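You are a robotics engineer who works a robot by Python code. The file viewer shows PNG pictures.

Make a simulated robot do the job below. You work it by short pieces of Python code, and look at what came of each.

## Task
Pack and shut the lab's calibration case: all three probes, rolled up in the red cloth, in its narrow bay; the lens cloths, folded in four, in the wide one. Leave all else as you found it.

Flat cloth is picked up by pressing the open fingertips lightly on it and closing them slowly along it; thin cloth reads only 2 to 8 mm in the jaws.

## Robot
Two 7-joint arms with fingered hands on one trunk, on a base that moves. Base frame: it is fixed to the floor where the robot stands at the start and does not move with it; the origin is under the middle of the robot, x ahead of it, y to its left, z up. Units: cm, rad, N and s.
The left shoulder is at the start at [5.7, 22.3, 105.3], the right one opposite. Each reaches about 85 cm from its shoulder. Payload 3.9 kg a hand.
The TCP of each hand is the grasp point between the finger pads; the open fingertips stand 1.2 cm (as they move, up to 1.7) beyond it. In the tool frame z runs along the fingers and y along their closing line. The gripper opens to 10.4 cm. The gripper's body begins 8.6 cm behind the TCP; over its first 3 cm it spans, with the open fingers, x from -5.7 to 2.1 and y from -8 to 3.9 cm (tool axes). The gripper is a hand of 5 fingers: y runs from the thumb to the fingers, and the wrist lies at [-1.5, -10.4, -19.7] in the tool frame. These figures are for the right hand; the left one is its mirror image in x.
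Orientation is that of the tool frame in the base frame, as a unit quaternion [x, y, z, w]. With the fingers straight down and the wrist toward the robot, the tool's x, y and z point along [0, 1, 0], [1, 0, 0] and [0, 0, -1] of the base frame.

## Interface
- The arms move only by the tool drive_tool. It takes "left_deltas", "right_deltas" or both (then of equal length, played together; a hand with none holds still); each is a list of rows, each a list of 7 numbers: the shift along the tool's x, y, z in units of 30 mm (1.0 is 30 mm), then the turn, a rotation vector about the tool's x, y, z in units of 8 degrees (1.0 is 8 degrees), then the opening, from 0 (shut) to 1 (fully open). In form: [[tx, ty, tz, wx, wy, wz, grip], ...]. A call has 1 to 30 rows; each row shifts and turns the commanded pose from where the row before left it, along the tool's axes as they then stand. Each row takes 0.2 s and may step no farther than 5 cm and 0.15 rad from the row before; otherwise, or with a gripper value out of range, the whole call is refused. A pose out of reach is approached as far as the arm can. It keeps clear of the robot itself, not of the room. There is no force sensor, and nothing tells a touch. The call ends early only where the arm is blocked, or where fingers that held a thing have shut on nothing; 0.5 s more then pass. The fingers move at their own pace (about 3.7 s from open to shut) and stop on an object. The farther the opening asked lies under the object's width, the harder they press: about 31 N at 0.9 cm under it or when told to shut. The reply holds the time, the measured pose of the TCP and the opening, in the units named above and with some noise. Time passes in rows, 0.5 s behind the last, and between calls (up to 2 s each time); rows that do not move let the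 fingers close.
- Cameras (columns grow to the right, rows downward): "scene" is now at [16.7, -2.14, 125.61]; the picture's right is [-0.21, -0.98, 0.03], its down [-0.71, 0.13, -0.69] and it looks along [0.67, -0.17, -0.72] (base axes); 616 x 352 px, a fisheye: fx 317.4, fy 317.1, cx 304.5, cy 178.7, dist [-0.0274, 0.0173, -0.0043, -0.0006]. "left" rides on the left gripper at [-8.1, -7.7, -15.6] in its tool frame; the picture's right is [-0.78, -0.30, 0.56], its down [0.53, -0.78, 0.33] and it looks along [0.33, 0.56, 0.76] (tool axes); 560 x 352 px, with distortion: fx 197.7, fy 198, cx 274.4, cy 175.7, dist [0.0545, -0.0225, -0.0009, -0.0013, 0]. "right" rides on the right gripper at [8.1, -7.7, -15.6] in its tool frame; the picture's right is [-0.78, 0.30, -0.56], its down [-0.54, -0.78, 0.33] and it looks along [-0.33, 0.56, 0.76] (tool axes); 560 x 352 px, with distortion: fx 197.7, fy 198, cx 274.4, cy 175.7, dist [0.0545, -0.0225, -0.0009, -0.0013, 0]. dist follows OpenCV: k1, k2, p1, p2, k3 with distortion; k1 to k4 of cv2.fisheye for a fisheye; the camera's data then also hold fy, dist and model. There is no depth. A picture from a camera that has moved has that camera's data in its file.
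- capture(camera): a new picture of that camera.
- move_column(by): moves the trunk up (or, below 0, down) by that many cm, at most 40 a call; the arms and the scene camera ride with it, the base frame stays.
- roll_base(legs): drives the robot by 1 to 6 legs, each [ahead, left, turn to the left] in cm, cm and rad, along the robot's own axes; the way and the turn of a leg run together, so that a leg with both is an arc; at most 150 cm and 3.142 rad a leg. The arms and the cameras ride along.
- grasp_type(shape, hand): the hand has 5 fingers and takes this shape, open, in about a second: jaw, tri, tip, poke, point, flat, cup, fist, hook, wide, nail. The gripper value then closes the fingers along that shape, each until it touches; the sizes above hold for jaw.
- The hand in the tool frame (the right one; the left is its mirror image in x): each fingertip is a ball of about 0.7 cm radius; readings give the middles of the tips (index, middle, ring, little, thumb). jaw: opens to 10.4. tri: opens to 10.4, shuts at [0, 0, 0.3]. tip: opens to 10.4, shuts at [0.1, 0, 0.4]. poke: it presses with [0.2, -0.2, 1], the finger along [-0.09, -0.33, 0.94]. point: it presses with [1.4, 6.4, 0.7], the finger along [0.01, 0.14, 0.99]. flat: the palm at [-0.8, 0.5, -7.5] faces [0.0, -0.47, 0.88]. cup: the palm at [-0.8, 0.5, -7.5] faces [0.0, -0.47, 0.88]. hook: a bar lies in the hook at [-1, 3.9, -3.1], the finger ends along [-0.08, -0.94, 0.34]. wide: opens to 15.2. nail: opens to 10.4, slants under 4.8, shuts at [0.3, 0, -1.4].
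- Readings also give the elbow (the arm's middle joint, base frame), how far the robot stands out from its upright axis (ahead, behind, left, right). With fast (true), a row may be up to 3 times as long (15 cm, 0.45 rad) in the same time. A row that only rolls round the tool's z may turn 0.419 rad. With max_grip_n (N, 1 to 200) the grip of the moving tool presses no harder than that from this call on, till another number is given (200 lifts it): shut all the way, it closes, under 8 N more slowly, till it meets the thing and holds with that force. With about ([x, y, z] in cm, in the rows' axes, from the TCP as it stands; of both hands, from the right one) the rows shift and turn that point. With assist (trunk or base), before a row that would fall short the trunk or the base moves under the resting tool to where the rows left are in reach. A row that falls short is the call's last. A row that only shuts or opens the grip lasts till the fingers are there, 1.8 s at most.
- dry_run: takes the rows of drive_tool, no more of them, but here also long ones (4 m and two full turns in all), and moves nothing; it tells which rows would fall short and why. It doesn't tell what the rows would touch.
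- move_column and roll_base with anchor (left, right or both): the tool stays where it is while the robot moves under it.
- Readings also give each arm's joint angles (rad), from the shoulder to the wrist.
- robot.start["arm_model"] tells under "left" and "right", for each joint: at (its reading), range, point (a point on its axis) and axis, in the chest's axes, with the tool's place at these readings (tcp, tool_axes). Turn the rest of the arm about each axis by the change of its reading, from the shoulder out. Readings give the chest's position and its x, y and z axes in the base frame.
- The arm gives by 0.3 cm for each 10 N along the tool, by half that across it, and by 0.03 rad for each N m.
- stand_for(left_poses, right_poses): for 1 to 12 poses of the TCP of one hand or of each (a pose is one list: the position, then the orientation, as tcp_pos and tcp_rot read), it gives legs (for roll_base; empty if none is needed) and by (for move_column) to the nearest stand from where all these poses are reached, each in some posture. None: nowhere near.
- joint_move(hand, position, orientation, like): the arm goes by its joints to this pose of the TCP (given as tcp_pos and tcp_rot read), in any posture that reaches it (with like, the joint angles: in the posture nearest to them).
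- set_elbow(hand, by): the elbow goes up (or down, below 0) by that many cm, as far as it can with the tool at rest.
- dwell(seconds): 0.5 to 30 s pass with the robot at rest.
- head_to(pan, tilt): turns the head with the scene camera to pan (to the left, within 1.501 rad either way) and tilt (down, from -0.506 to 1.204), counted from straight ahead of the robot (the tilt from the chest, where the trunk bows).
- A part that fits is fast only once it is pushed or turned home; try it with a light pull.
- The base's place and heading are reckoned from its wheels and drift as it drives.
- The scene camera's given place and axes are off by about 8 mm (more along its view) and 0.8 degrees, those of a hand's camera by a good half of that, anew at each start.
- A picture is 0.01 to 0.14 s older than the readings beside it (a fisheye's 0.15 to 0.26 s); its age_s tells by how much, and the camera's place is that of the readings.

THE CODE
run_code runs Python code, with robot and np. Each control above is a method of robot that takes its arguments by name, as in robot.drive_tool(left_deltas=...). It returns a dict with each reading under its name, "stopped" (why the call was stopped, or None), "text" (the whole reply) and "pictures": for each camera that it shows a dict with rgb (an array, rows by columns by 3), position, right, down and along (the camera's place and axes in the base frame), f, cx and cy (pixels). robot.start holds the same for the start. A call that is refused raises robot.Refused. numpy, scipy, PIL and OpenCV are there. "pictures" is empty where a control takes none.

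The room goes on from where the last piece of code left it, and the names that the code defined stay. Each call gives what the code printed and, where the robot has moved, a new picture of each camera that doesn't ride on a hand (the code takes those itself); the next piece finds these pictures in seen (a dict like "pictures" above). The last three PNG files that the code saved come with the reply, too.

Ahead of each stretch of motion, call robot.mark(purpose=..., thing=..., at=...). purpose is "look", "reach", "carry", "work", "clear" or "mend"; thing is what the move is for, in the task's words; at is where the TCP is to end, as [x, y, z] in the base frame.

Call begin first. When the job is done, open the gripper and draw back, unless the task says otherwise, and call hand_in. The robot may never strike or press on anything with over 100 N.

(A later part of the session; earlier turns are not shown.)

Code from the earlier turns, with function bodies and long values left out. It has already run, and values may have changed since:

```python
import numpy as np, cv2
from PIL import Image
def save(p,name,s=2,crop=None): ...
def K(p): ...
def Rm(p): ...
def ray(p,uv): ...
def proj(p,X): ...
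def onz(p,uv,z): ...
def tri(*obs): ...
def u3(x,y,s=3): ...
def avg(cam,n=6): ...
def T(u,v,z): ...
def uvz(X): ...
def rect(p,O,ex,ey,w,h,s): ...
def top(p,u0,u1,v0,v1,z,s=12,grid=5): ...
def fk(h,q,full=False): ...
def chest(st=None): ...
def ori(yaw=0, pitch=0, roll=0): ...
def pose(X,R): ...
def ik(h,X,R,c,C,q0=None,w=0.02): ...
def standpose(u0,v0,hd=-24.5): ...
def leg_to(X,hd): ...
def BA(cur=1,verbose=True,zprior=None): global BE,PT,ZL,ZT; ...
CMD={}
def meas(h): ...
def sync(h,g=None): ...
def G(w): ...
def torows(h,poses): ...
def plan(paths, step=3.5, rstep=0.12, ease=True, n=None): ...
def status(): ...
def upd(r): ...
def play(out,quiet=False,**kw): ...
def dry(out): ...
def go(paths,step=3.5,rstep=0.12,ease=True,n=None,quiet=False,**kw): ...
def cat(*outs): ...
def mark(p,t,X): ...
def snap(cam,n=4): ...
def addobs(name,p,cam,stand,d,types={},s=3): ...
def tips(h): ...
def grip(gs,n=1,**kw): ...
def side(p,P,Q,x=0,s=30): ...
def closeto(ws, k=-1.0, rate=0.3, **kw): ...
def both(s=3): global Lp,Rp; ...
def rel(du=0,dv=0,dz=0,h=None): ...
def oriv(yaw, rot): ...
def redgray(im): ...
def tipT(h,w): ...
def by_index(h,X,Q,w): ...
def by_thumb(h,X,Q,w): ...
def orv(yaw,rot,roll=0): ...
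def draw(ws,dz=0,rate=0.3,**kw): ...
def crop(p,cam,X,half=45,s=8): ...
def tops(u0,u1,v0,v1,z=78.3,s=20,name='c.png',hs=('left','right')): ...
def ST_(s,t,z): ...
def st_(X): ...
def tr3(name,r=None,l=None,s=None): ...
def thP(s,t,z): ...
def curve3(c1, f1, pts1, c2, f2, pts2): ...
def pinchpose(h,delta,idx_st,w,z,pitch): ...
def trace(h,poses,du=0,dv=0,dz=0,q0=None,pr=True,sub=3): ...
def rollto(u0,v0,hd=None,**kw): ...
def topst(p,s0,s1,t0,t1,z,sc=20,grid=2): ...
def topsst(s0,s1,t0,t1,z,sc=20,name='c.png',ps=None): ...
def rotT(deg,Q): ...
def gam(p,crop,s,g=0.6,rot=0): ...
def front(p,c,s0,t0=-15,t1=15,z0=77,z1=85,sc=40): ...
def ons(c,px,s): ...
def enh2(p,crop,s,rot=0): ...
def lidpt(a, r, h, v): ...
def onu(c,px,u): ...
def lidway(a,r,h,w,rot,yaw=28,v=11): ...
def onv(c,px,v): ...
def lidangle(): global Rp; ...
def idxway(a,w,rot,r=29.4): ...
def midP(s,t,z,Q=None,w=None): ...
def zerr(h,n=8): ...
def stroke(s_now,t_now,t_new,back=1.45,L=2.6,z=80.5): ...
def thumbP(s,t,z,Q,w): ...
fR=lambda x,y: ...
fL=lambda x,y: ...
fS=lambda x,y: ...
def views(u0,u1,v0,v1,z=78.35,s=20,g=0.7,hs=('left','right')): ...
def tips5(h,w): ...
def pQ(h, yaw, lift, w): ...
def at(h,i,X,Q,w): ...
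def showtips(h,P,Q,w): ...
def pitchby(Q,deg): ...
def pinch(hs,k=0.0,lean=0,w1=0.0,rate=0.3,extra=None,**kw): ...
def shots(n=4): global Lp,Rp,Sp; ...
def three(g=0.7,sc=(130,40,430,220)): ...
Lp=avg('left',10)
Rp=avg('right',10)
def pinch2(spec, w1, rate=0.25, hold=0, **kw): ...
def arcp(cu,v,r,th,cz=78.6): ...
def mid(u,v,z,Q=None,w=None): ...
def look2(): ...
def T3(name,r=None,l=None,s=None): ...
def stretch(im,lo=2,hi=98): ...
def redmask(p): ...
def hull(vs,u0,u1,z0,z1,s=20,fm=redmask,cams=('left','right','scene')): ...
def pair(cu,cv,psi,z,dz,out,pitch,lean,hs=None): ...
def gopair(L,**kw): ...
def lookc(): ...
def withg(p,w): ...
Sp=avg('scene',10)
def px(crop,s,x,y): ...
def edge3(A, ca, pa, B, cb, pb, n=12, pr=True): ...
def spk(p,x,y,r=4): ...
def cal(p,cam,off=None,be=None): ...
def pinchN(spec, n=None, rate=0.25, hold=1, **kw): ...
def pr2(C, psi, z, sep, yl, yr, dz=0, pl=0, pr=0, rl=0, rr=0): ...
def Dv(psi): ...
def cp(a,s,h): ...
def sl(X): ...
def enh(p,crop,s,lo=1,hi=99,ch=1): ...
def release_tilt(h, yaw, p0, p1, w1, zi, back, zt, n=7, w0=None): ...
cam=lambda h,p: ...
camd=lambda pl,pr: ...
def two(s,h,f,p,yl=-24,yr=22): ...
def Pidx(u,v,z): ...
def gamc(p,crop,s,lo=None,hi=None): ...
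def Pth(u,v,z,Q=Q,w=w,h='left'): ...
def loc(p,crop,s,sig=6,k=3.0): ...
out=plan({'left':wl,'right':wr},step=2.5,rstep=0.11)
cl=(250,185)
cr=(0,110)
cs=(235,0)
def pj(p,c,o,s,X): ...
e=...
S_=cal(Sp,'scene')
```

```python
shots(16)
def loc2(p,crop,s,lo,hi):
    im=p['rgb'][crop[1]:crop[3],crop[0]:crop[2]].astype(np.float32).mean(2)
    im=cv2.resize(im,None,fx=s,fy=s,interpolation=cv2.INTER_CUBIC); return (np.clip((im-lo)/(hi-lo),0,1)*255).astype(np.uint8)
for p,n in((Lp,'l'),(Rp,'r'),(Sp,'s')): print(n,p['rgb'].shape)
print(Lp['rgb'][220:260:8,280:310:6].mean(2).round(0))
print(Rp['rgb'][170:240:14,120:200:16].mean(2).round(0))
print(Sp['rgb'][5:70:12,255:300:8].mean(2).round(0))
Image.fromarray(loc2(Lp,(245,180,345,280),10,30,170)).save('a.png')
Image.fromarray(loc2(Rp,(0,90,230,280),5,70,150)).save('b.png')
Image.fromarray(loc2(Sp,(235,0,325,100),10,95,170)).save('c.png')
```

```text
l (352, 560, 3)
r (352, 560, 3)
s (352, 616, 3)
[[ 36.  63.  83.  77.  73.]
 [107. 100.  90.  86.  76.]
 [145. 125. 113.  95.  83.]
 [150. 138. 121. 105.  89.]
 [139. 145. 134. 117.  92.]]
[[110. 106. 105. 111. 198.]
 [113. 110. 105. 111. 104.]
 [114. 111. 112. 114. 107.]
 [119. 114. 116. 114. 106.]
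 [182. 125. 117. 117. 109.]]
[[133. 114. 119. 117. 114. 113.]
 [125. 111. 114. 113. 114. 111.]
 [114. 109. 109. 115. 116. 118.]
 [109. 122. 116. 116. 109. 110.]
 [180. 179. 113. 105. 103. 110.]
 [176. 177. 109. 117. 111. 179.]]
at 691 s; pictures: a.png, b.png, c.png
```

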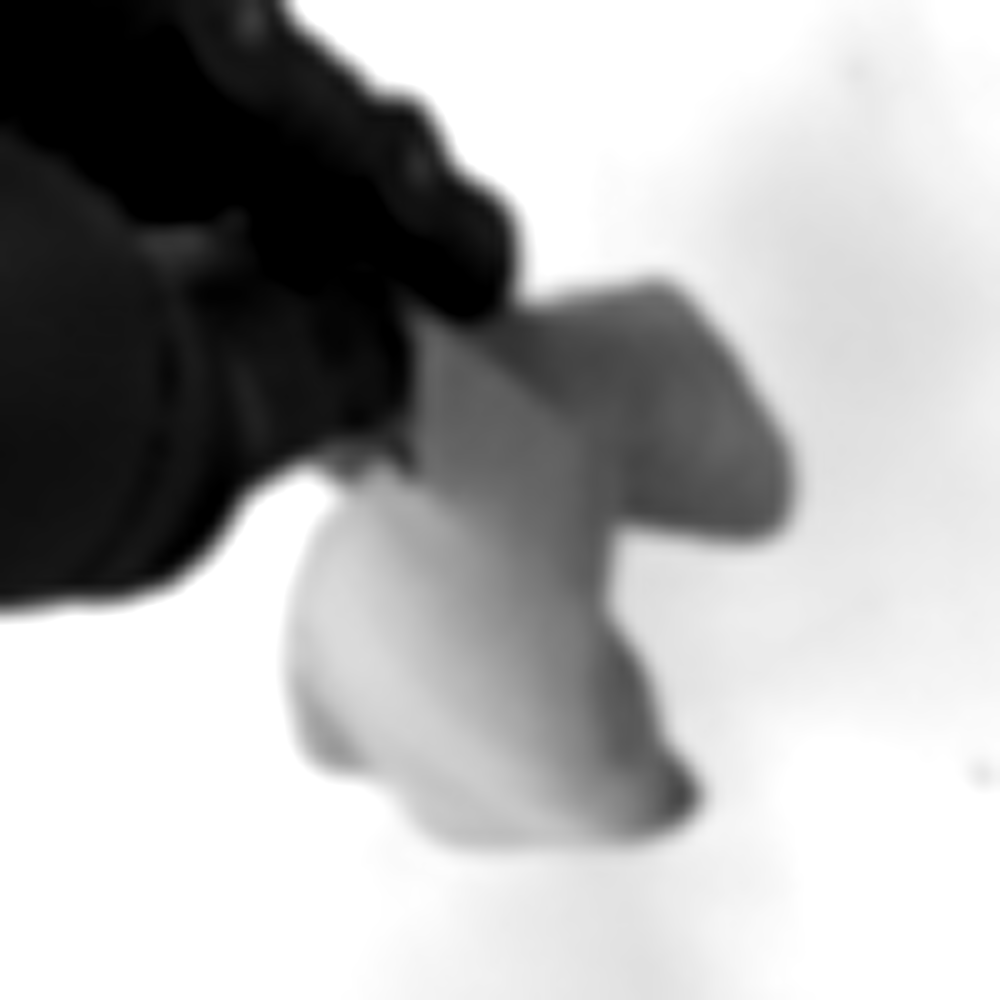

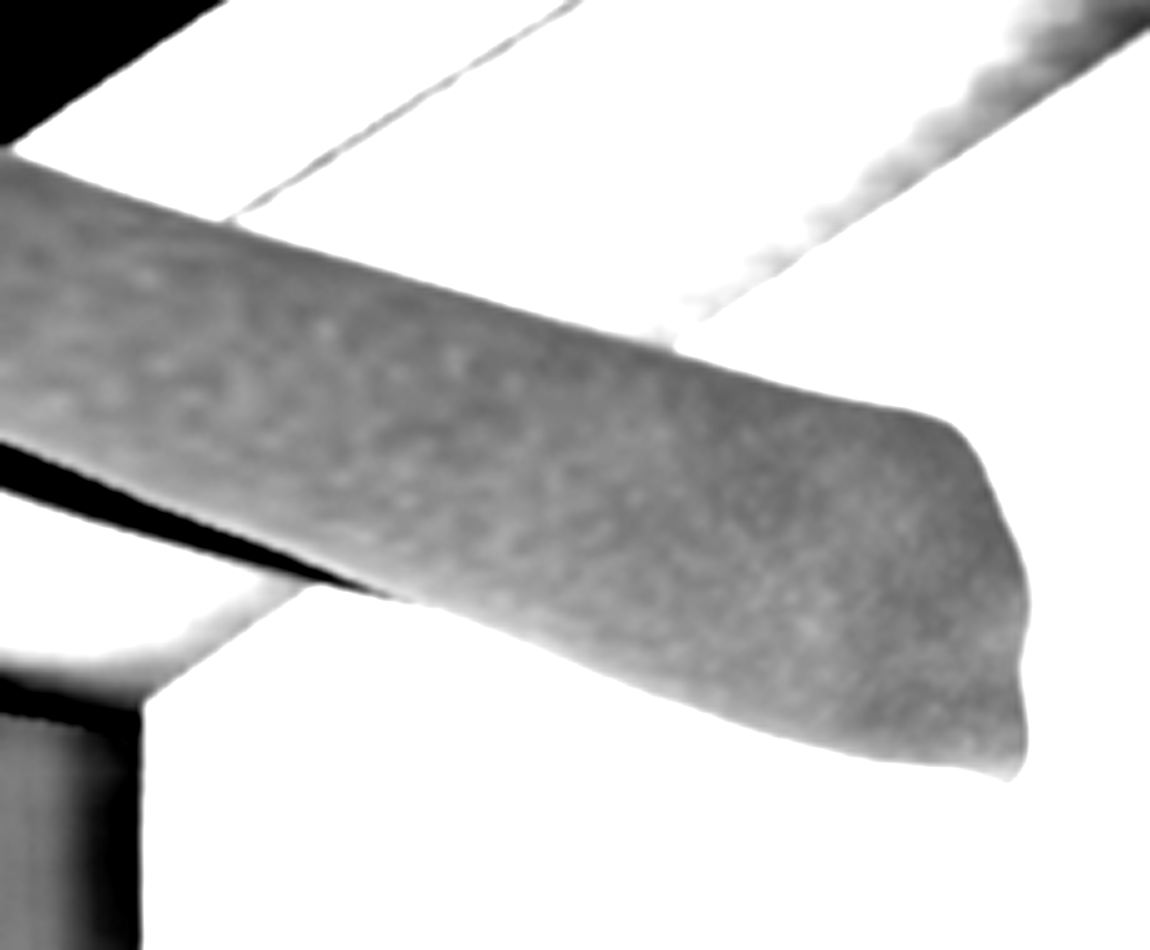

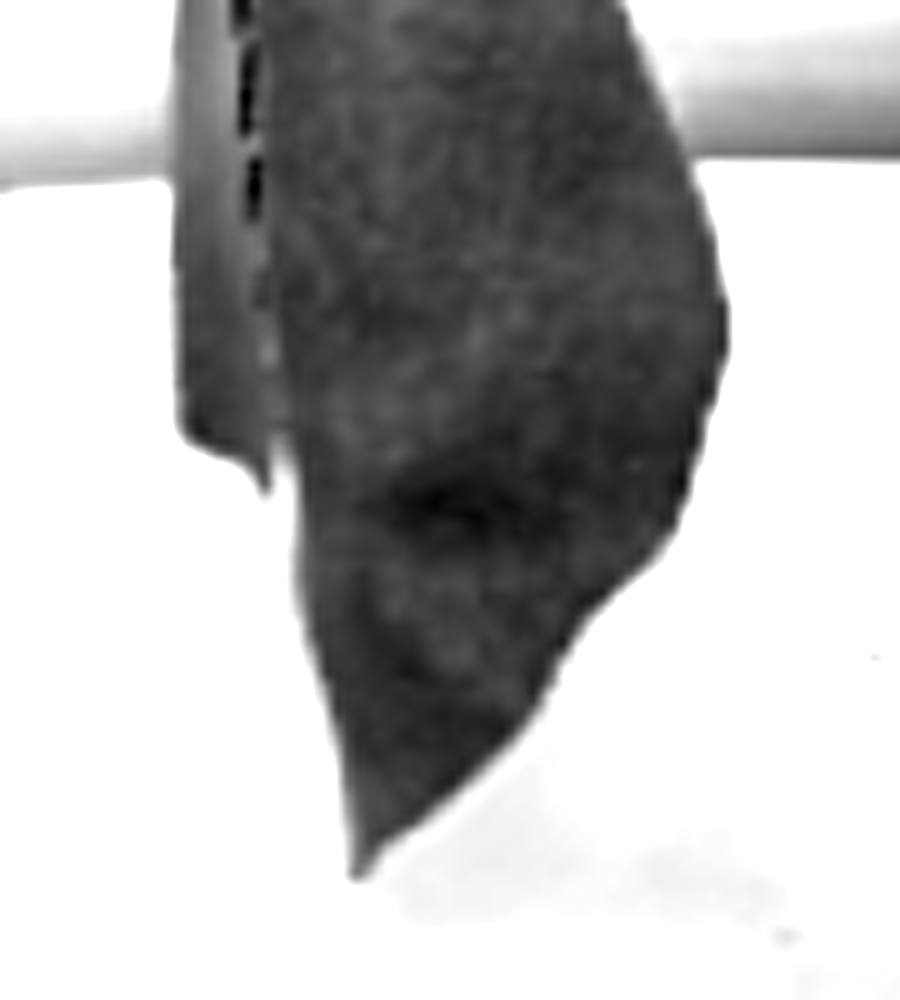

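```python
mark('look','grey lens cloth',CMD['left'][0])
r=robot.head_to(pan=0.1,tilt=0.6); upd(r)
shots(12)
q=proj(cal(Sp,'scene'),T(66,46,98)); print(q)
cs=(int(q[0])-70,max(0,int(q[1])-115))
Image.fromarray(gamc(Sp,(cs[0],cs[1],cs[0]+140,cs[1]+210),6,20,215)).save('c.png'); print(cs)
```

```text
[308.62 123.44]
(238, 8)
at 692 s; pictures: scene, c.png
```

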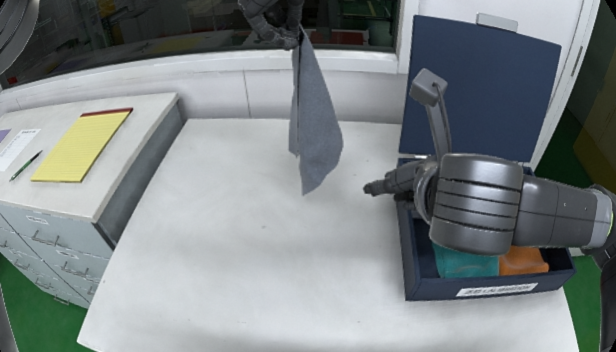

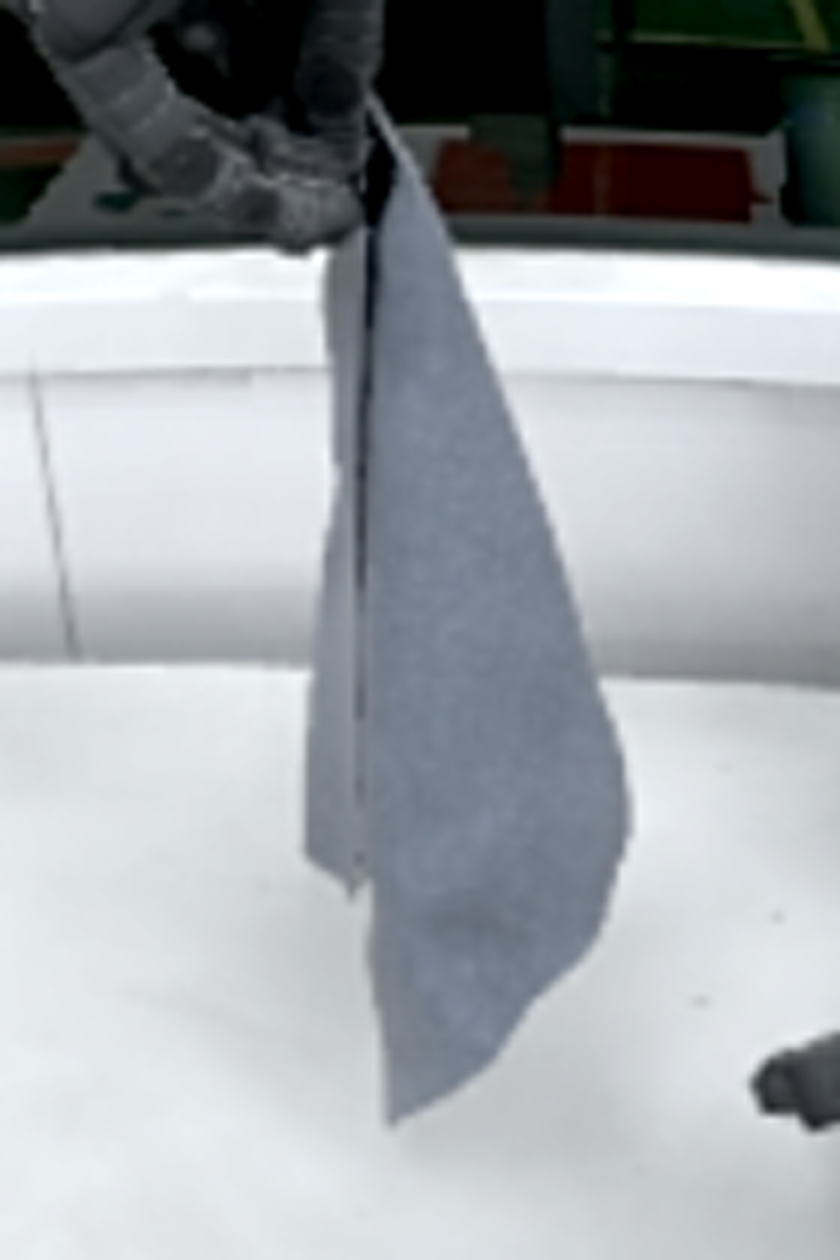

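```python
c_now,C_now=chest()
wl=[(T(65.5,50,113),ori(48,-10,-22),None),(T(63.5,52,112.5),ori(8,-5,-18),None),(T(62,53,112),ori(-30,0,-14),None)]
wr=[(T(58,35,94.5),ori(-18,-10,42),G(3.4)),(T(60,36,94),ori(14,-5,38),G(3.6)),(T(62,37.5,93.5),ori(42,0,34),G(3.8))]
print(trace('left',[tuple(CMD['left'][:2])]+[w[:2] for w in wl],pr=False,sub=5))
print(trace('right',[tuple(CMD['right'][:2])]+[w[:2] for w in wr],pr=True,sub=5))
print([camd(a,b) for a,b in zip(wl,wr)])
P,Q=wr[-1][:2]; print('cam',uvz(P+Q@np.array([8.1,-7.7,-15.6])).round(1),'wrist',uvz(P+Q@np.array([-1.5,-10.4,-19.7])).round(1))
mark('reach','grey lens cloth',T(60,45,90))
ok=go({'left':wl,'right':wr},step=2.5,rstep=0.11)
shots(6); shots(12)
Image.fromarray(gamc(Lp,(250,170,430,320),6,20,215)).save('a.png')
Image.fromarray(gamc(Rp,(100,0,400,260),4,20,215)).save('b.png')
Image.fromarray(gamc(Sp,(220,20,380,230),6,20,215)).save('c.png')
```

```text
(np.float64(0.0), np.float64(0.3))
   right [57. 35. 94.] [ 1.57  0.61 -1.25  2.32  0.77 -1.82  2.7 ] err 0.00
   right [58. 35. 94.] [ 1.55  0.84 -1.19  2.2   1.01 -1.28  1.99] err 0.00
   right [60. 36. 94.] [ 1.52  0.8  -1.16  1.89  1.44 -1.03  1.08] err 0.00
   right [62. 38. 94.] [ 1.49  0.62 -1.09  1.54  1.78 -1.16  0.29] err 0.00
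(np.float64(0.0), np.float64(0.19))
[25.8, 25.3, 29.2]
cam [ 57.6  30.9 111. ] wrist [ 62.5  21.4 109. ]
left at [ 61.97  52.88 111.86] err [-0.03 -0.12 -0.14] rot [0.  0.  0.1] w 0.0 q [ 2.32  0.72 -1.63  1.51  1.99 -1.23  0.41] elb [ 36.  83. 120.]
right at [62.07 37.44 93.49] err [ 0.07 -0.06 -0.01] rot [ 0.4 -0.1  0.1] w 3.68 q [ 1.52  0.64 -1.13  1.54  1.81 -1.13  0.28] elb [ 42.   1. 100.]
chest [ 10.69  41.   105.94] clock 697.7
at 700 s; pictures: scene, a.png, b.png, c.png
```

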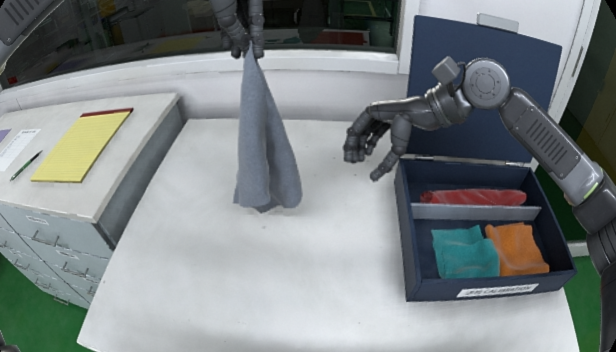

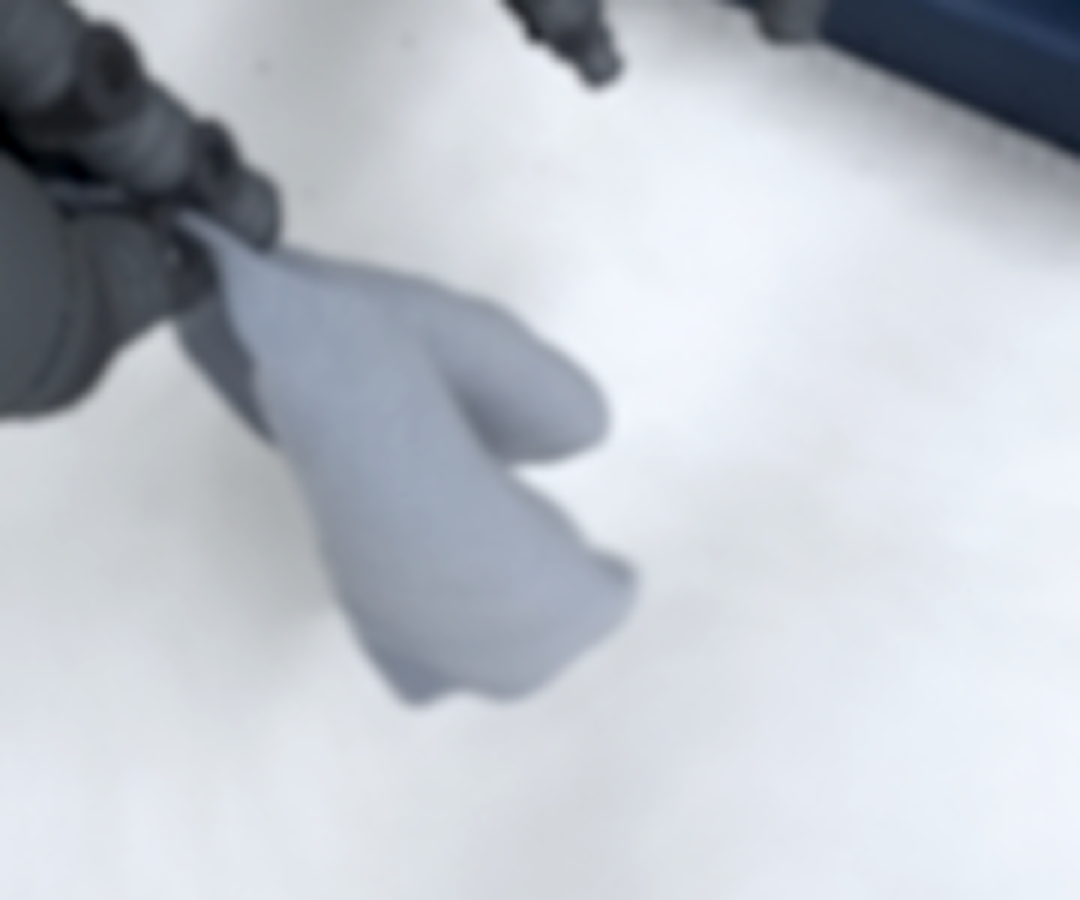

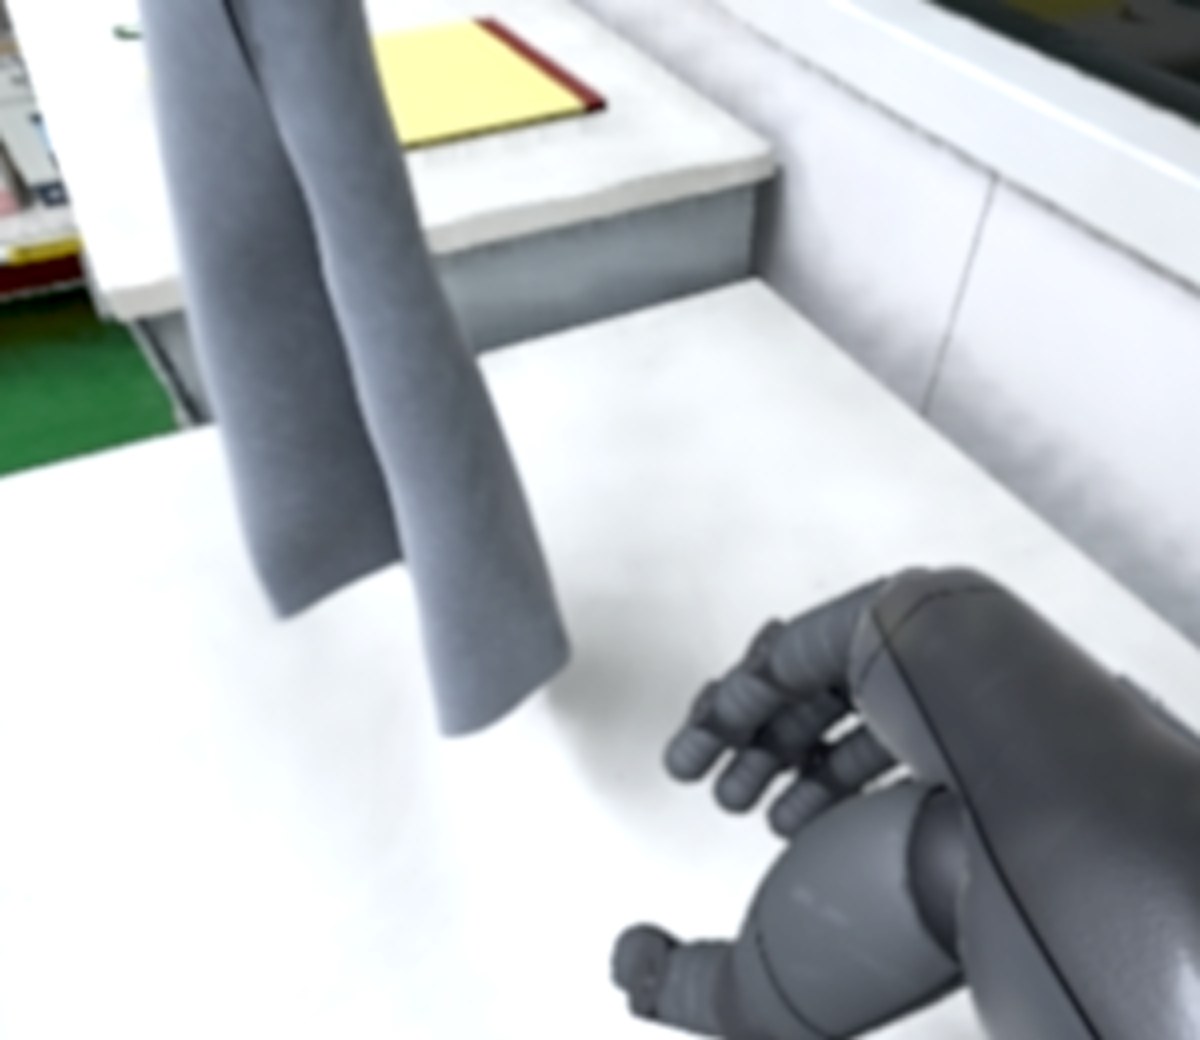

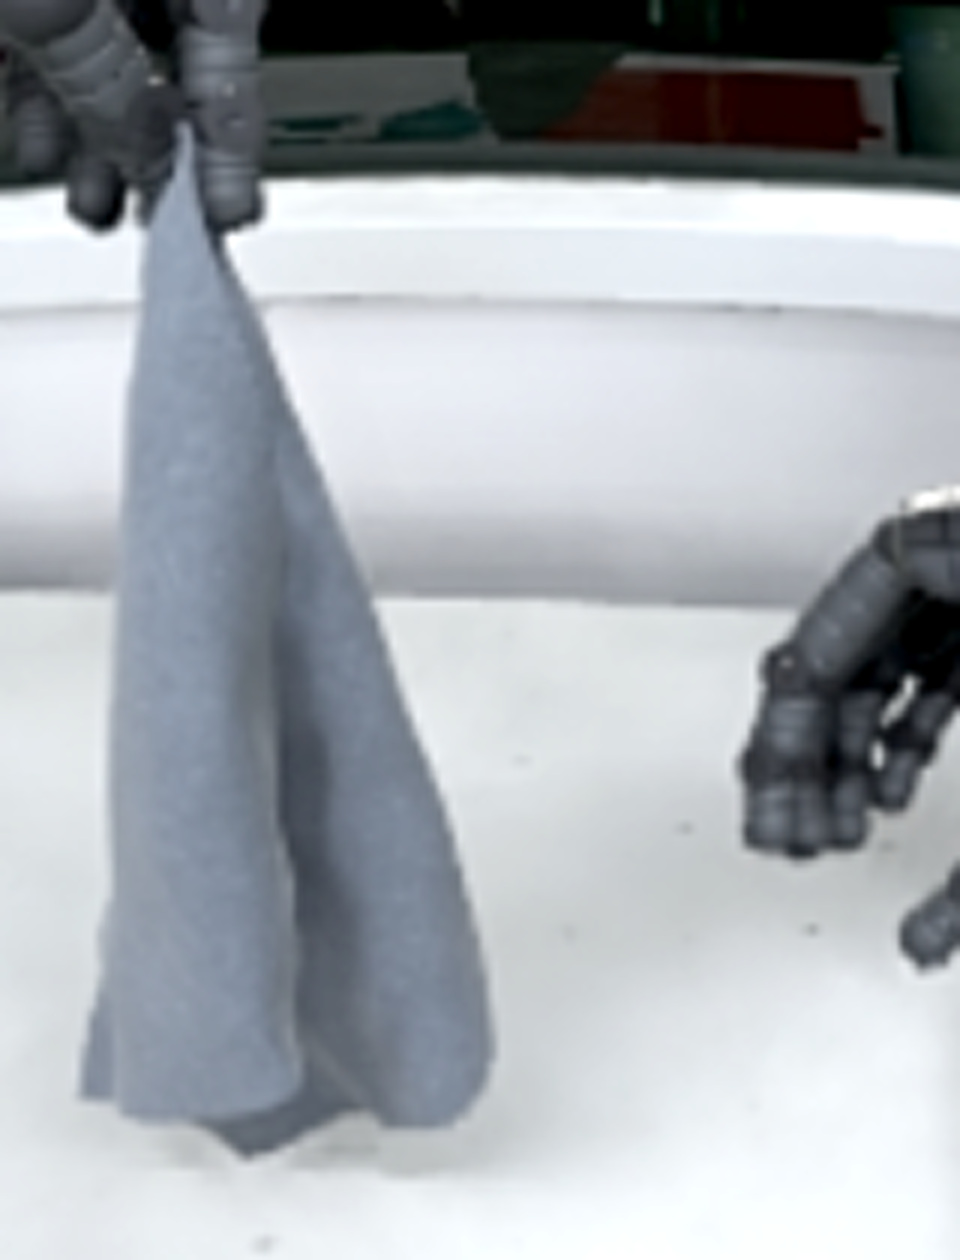

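```python
cl=(250,170); cr=(100,0); cs=(220,20)
A_=CMD['left'][0]
for n,kw in(('C',dict(l=px(cl,6,412,708),s=px(cs,6,80,1100))),('bend1',dict(l=px(cl,6,520,698),s=px(cs,6,120,1112))),('bend2',dict(l=px(cl,6,637,580),s=px(cs,6,295,1090),r=px(cr,4,282,618))),('bend3',dict(l=px(cl,6,600,440),s=px(cs,6,450,1125),r=px(cr,4,450,736))),('bend4',dict(s=px(cs,6,495,1045),r=px(cr,4,570,660)))):
    X=T3(n,**kw); print('   r',np.linalg.norm(X-A_).round(1))
S_=cal(Sp,'scene')
for z in(78.2,79,80,81,82,84):
    X=onz(S_,px(cs,6,245,1160),z); print(z,uvz(X).round(1),np.linalg.norm(X-A_).round(1),pj(Lp,'left',cl,6,X),pj(Rp,'right',cr,4,X))
```

```text
C [58.61 58.55 86.62] [0.4, 0.4]
   r 26.2
bend1 [56.07 56.11 89.28] [1.3, 1.3]
   r 23.7
bend2 [55.24 51.36 91.67] [1.9, 0.5, 1.6]
   r 21.5
bend3 [58.47 48.2  86.67] [0.9, 0.7, 1.2]
   r 26.0
bend4 [62.96 47.98 86.7 ] [8.9, 8.0]
   r 25.8
78.2 [63.6 55.9 78.2] 34.0 [385.0, 552.0] [526.0, 681.0]
79 [62.9 55.7 79. ] 33.1 [398.0, 556.0] [514.0, 679.0]
80 [62.1 55.4 80. ] 32.1 [415.0, 562.0] [498.0, 677.0]
81 [61.3 55.1 81. ] 31.1 [433.0, 569.0] [481.0, 675.0]
82 [60.5 54.8 82. ] 30.1 [452.0, 575.0] [463.0, 673.0]
84 [58.9 54.2 84. ] 28.2 [493.0, 590.0] [422.0, 669.0]
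at 700 s; pictures: none, as the robot has not moved
```

```python
c_now,C_now=chest()
wl=[(T(70,51,112.5),ori(-34,3,-10),None),(T(76.5,49.5,109),ori(-36,8,-6),None),(T(75,49,103.5),ori(-32,10,-2),None),(T(67,49,100),ori(-22,9,0),None),(T(58,49.5,99.5),ori(-14,8,0),None)]
print(trace('left',[tuple(CMD['left'][:2])]+[w[:2] for w in wl],pr=False,sub=5))
print([camd(a,CMD['right']) for a in wl])
mark('work','grey lens cloth',wl[-1][0])
ok=go({'left':wl},step=2.0)
shots(4); shots(10)
Image.fromarray(gamc(Lp,(250,150,450,320),5,20,215)).save('a.png')
Image.fromarray(gamc(Rp,(100,0,400,260),4,20,215)).save('b.png')
Image.fromarray(gamc(Sp,(200,80,380,290),6,20,215)).save('c.png')
```

```text
(np.float64(0.0), np.float64(0.41))
[27.4, 24.4, 19.1, 15.1, 17.4]
left at [57.99 49.45 99.42] err [-0.01 -0.05 -0.08] rot [ 0.1 -0.2 -0.1] w 0.0 q [ 2.4   0.68 -1.91  2.11  1.3  -1.09  1.3 ] elb [ 36.  82. 121.]
right at [62.05 37.44 93.49] err [ 0.05 -0.06 -0.01] rot [ 0.4 -0.1  0.1] w 3.68 q [ 1.52  0.64 -1.13  1.54  1.81 -1.13  0.28] elb [ 42.   1. 100.]
chest [ 10.64  40.99 105.95] clock 705.3
at 706 s; pictures: scene, a.png, b.png, c.png
```

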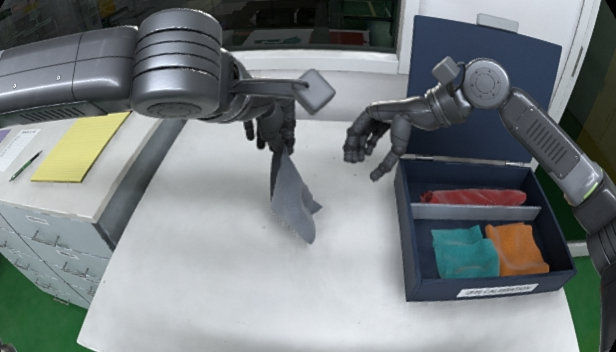

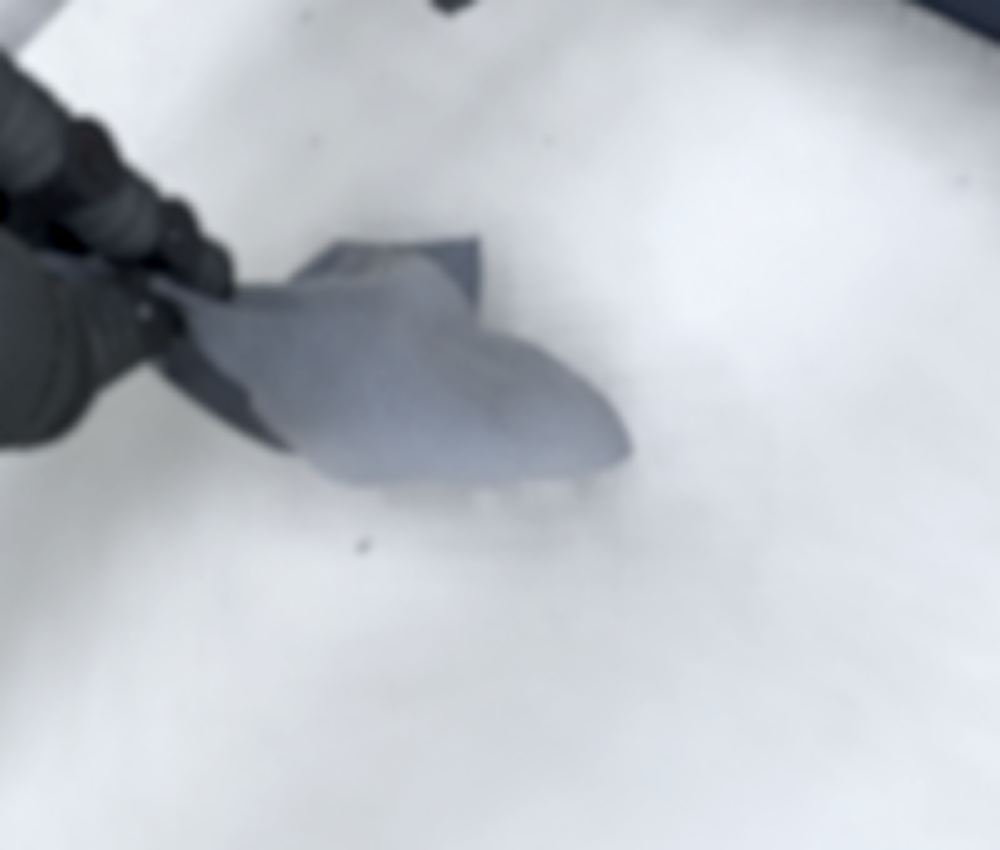

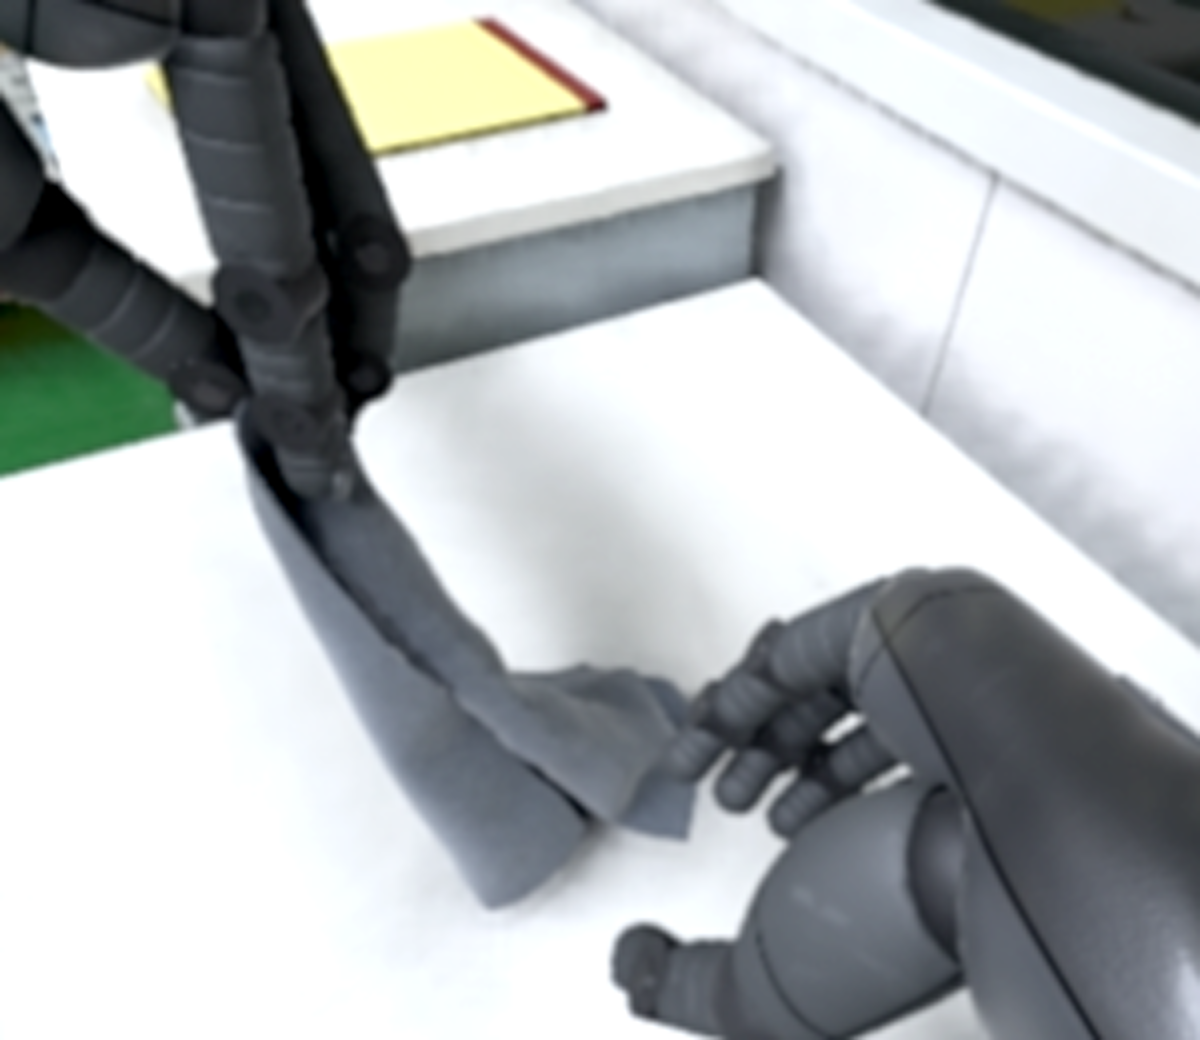

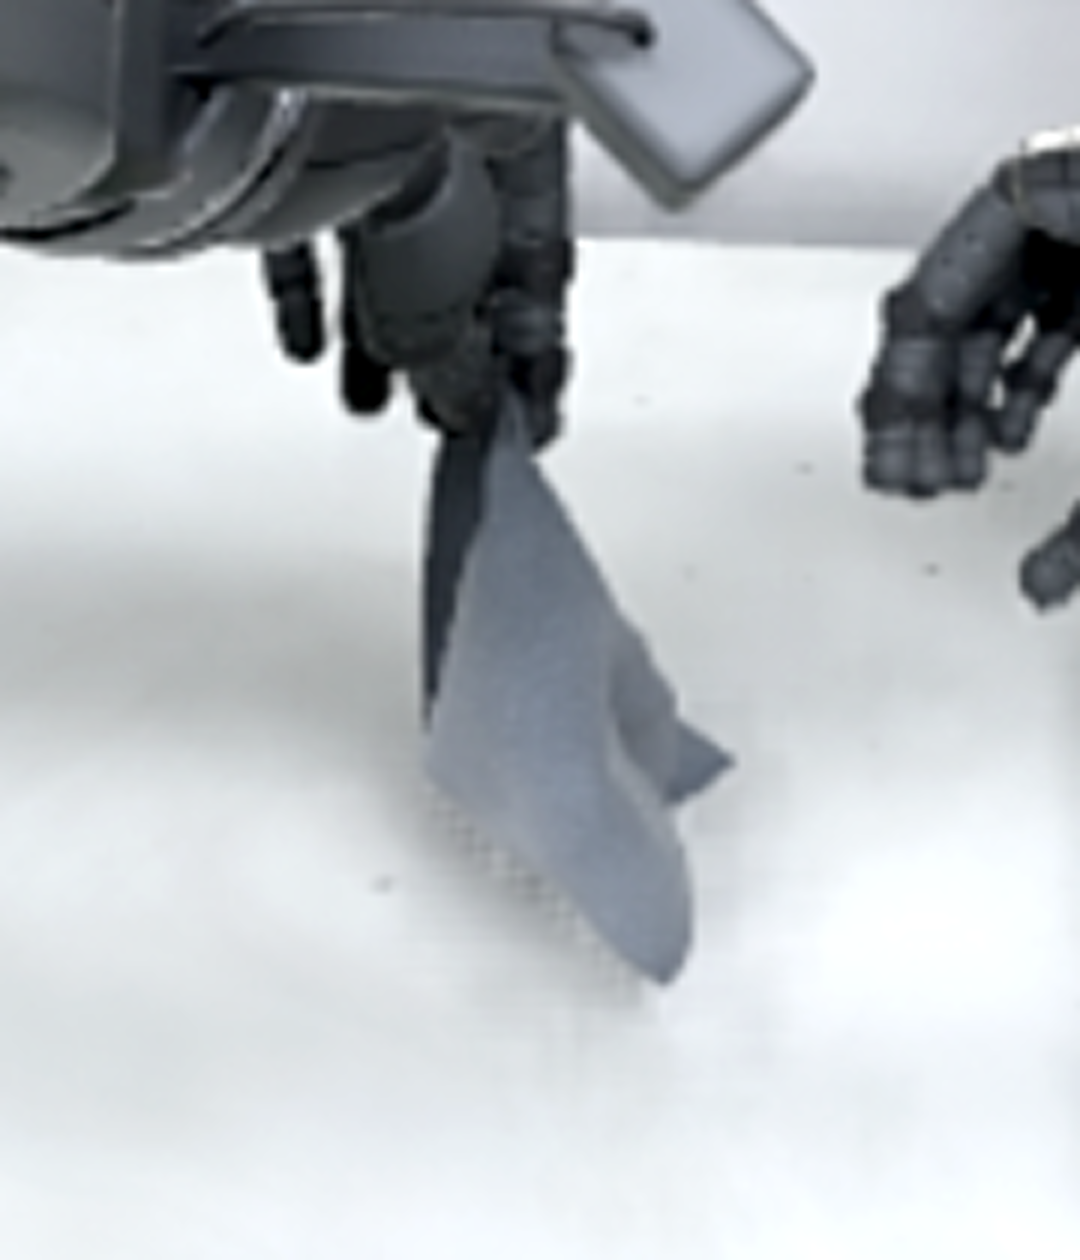

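```python
shots(12)
Image.fromarray(loc2(Rp,(150,90,290,240),7,35,150)).save('b.png')
Image.fromarray(loc2(Lp,(270,180,390,260),9,50,170)).save('a.png')
Image.fromarray(loc2(Sp,(260,135,335,255),9,70,160)).save('c.png')
cl=(250,150); cr=(100,0); cs=(200,80)
T3('tip',l=px(cl,5,632,452),s=px(cs,6,667,985),r=px(cr,4,490,908))
T3('D',l=px(cl,5,480,236),s=px(cs,6,735,763),r=px(cr,4,687,838))
print([uvz(onz(cal(Rp,'right'),px(cr,4,588,828),z)).round(1) for z in(78.3,79,80,81,82)])
```

```text
tip [57.13 45.23 78.06] [0.8, 1.8, 0.9]
D [66.15 43.7  78.14] [1.0, 1.6, 0.9]
[array([62.5, 46.5, 78.3]), array([62.4, 46.2, 79. ]), array([62.3, 45.7, 80. ]), array([62.1, 45.2, 81. ]), array([62. , 44.7, 82. ])]
at 706 s; pictures: b.png, a.png, c.png
```

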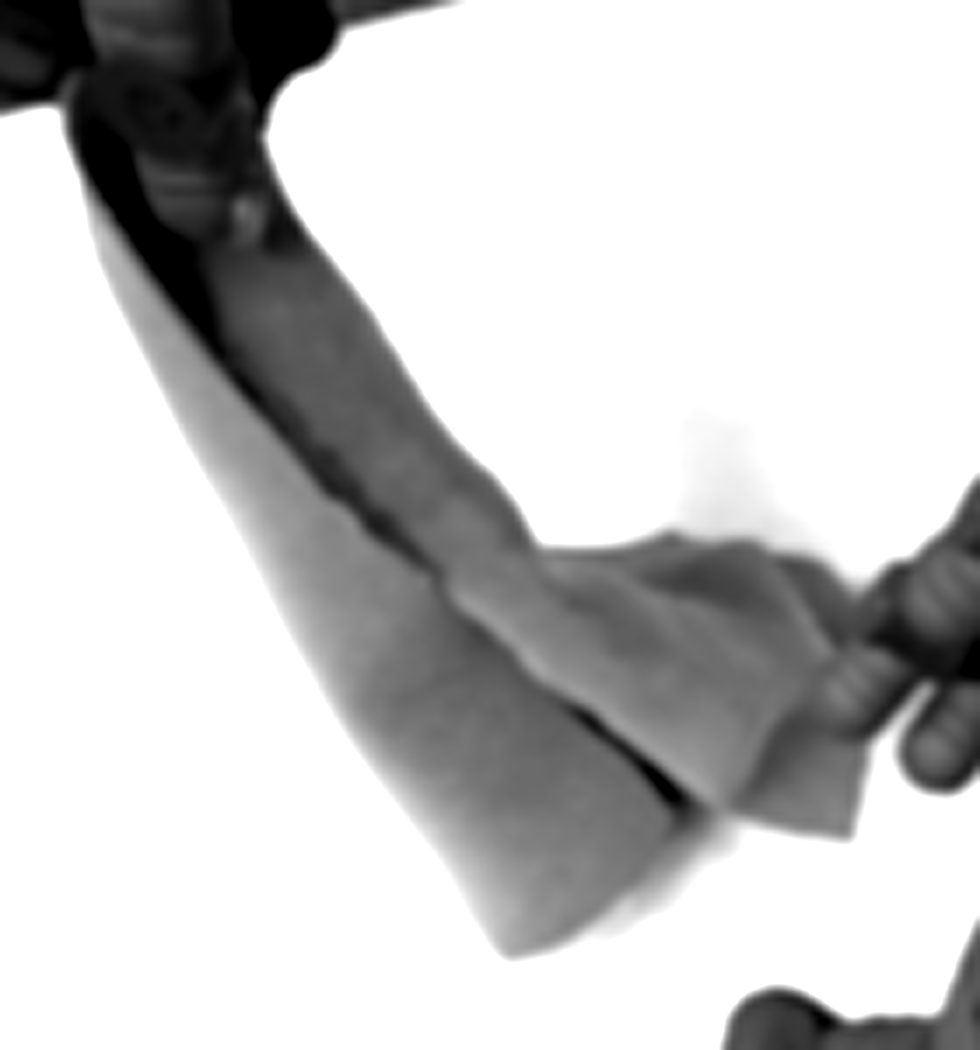

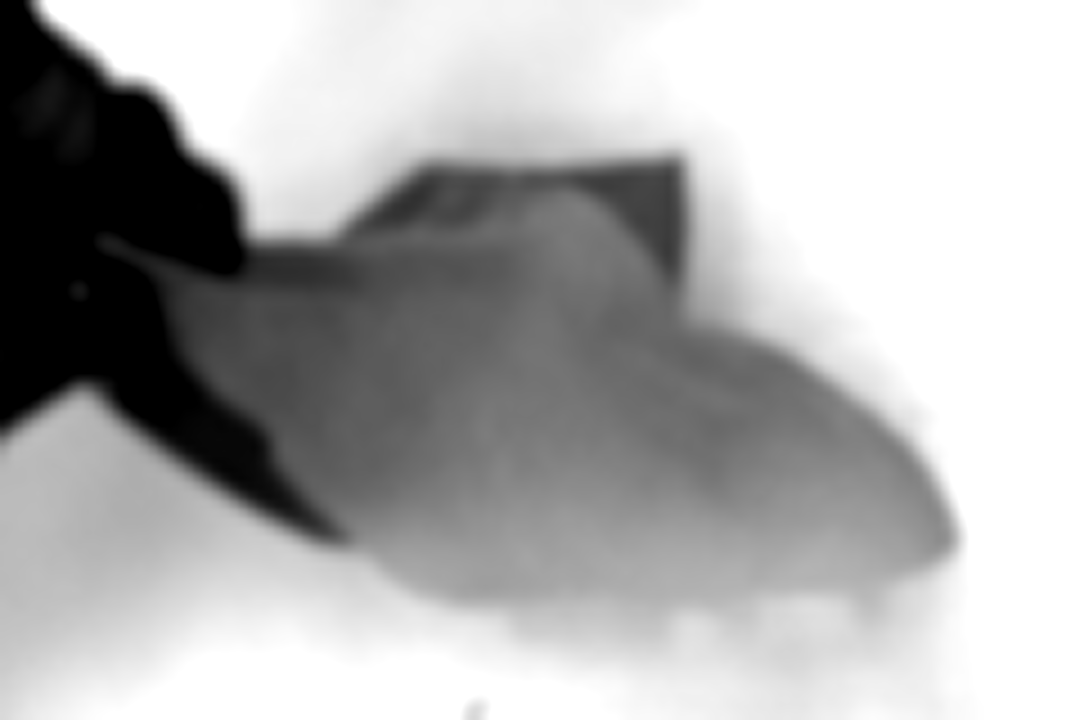

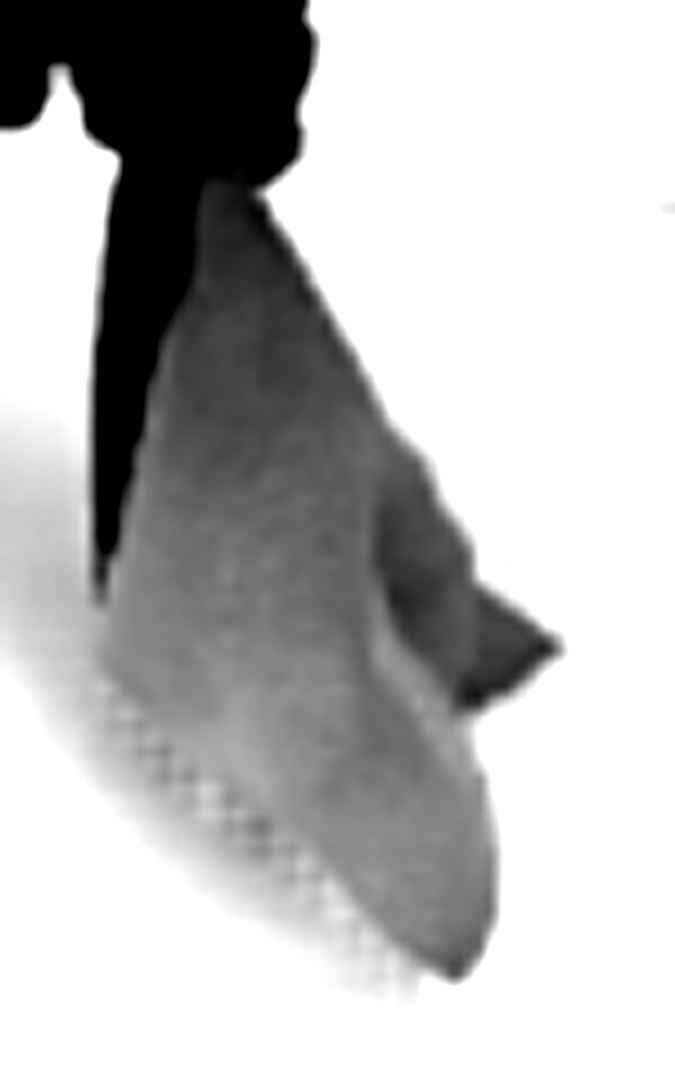

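```python
cr=(150,90); cl=(270,180); cs=(260,135)
pr_=[px(cr,7,*q) for q in((105,205),(220,350),(330,495),(370,535),(440,585),(470,615),(530,672),(575,710),(640,770),(680,815))]
R_=cal(Rp,'right')
Ssm=loc2(Sp,(260,135,335,255),9,70,160); Lsm=loc2(Lp,(270,180,390,260),9,50,170)
Ssm=cv2.cvtColor(Ssm,cv2.COLOR_GRAY2RGB); Lsm=cv2.cvtColor(Lsm,cv2.COLOR_GRAY2RGB)
cols=[(255,0,0),(0,200,0),(0,0,255),(255,160,0),(255,0,255),(0,200,200),(255,0,0),(0,200,0),(0,0,255),(255,160,0)]
for q,c in zip(pr_,cols):
    d=ray(R_,q); pts=[R_['position']+d*(v-uvz(R_['position'])[1])/uvz(d)[1] for v in(45,46,47,48,49,50)]
    print([uvz(X).round(1).tolist() for X in pts[1:5]])
    for im,p,cn,o in((Ssm,Sp,'scene',cs),(Lsm,Lp,'left',cl)):
        for k,X in enumerate(pts):
            if uvz(X)[2]>78: cv2.circle(im,tuple(int(x) for x in pj(p,cn,o,9,X)),5 if k!=2 else 8,c,1 if k!=2 else 2)
Image.fromarray(Ssm).save('c.png'); Image.fromarray(Lsm).save('a.png')
```

```text
[[56.9, 46.0, 100.6], [56.9, 47.0, 99.9], [56.8, 48.0, 99.2], [56.8, 49.0, 98.6]]
[[57.3, 46.0, 98.1], [57.3, 47.0, 97.3], [57.3, 48.0, 96.4], [57.3, 49.0, 95.6]]
[[57.8, 46.0, 94.9], [57.9, 47.0, 93.8], [57.9, 48.0, 92.7], [57.9, 49.0, 91.7]]
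[[58.1, 46.0, 93.7], [58.2, 47.0, 92.5], [58.2, 48.0, 91.4], [58.3, 49.0, 90.3]]
[[58.9, 46.0, 91.8], [59.0, 47.0, 90.6], [59.1, 48.0, 89.3], [59.2, 49.0, 88.1]]
[[59.2, 46.0, 90.7], [59.3, 47.0, 89.4], [59.4, 48.0, 88.1], [59.5, 49.0, 86.7]]
[[59.9, 46.0, 88.2], [60.1, 47.0, 86.8], [60.2, 48.0, 85.3], [60.4, 49.0, 83.8]]
[[60.6, 46.0, 86.2], [60.8, 47.0, 84.6], [61.0, 48.0, 83.0], [61.2, 49.0, 81.4]]
[[61.6, 46.0, 82.6], [61.9, 47.0, 80.8], [62.2, 48.0, 79.0], [62.5, 49.0, 77.1]]
[[62.4, 46.0, 79.5], [62.7, 47.0, 77.5], [63.1, 48.0, 75.5], [63.4, 49.0, 73.5]]
at 706 s; pictures: c.png, a.png
```

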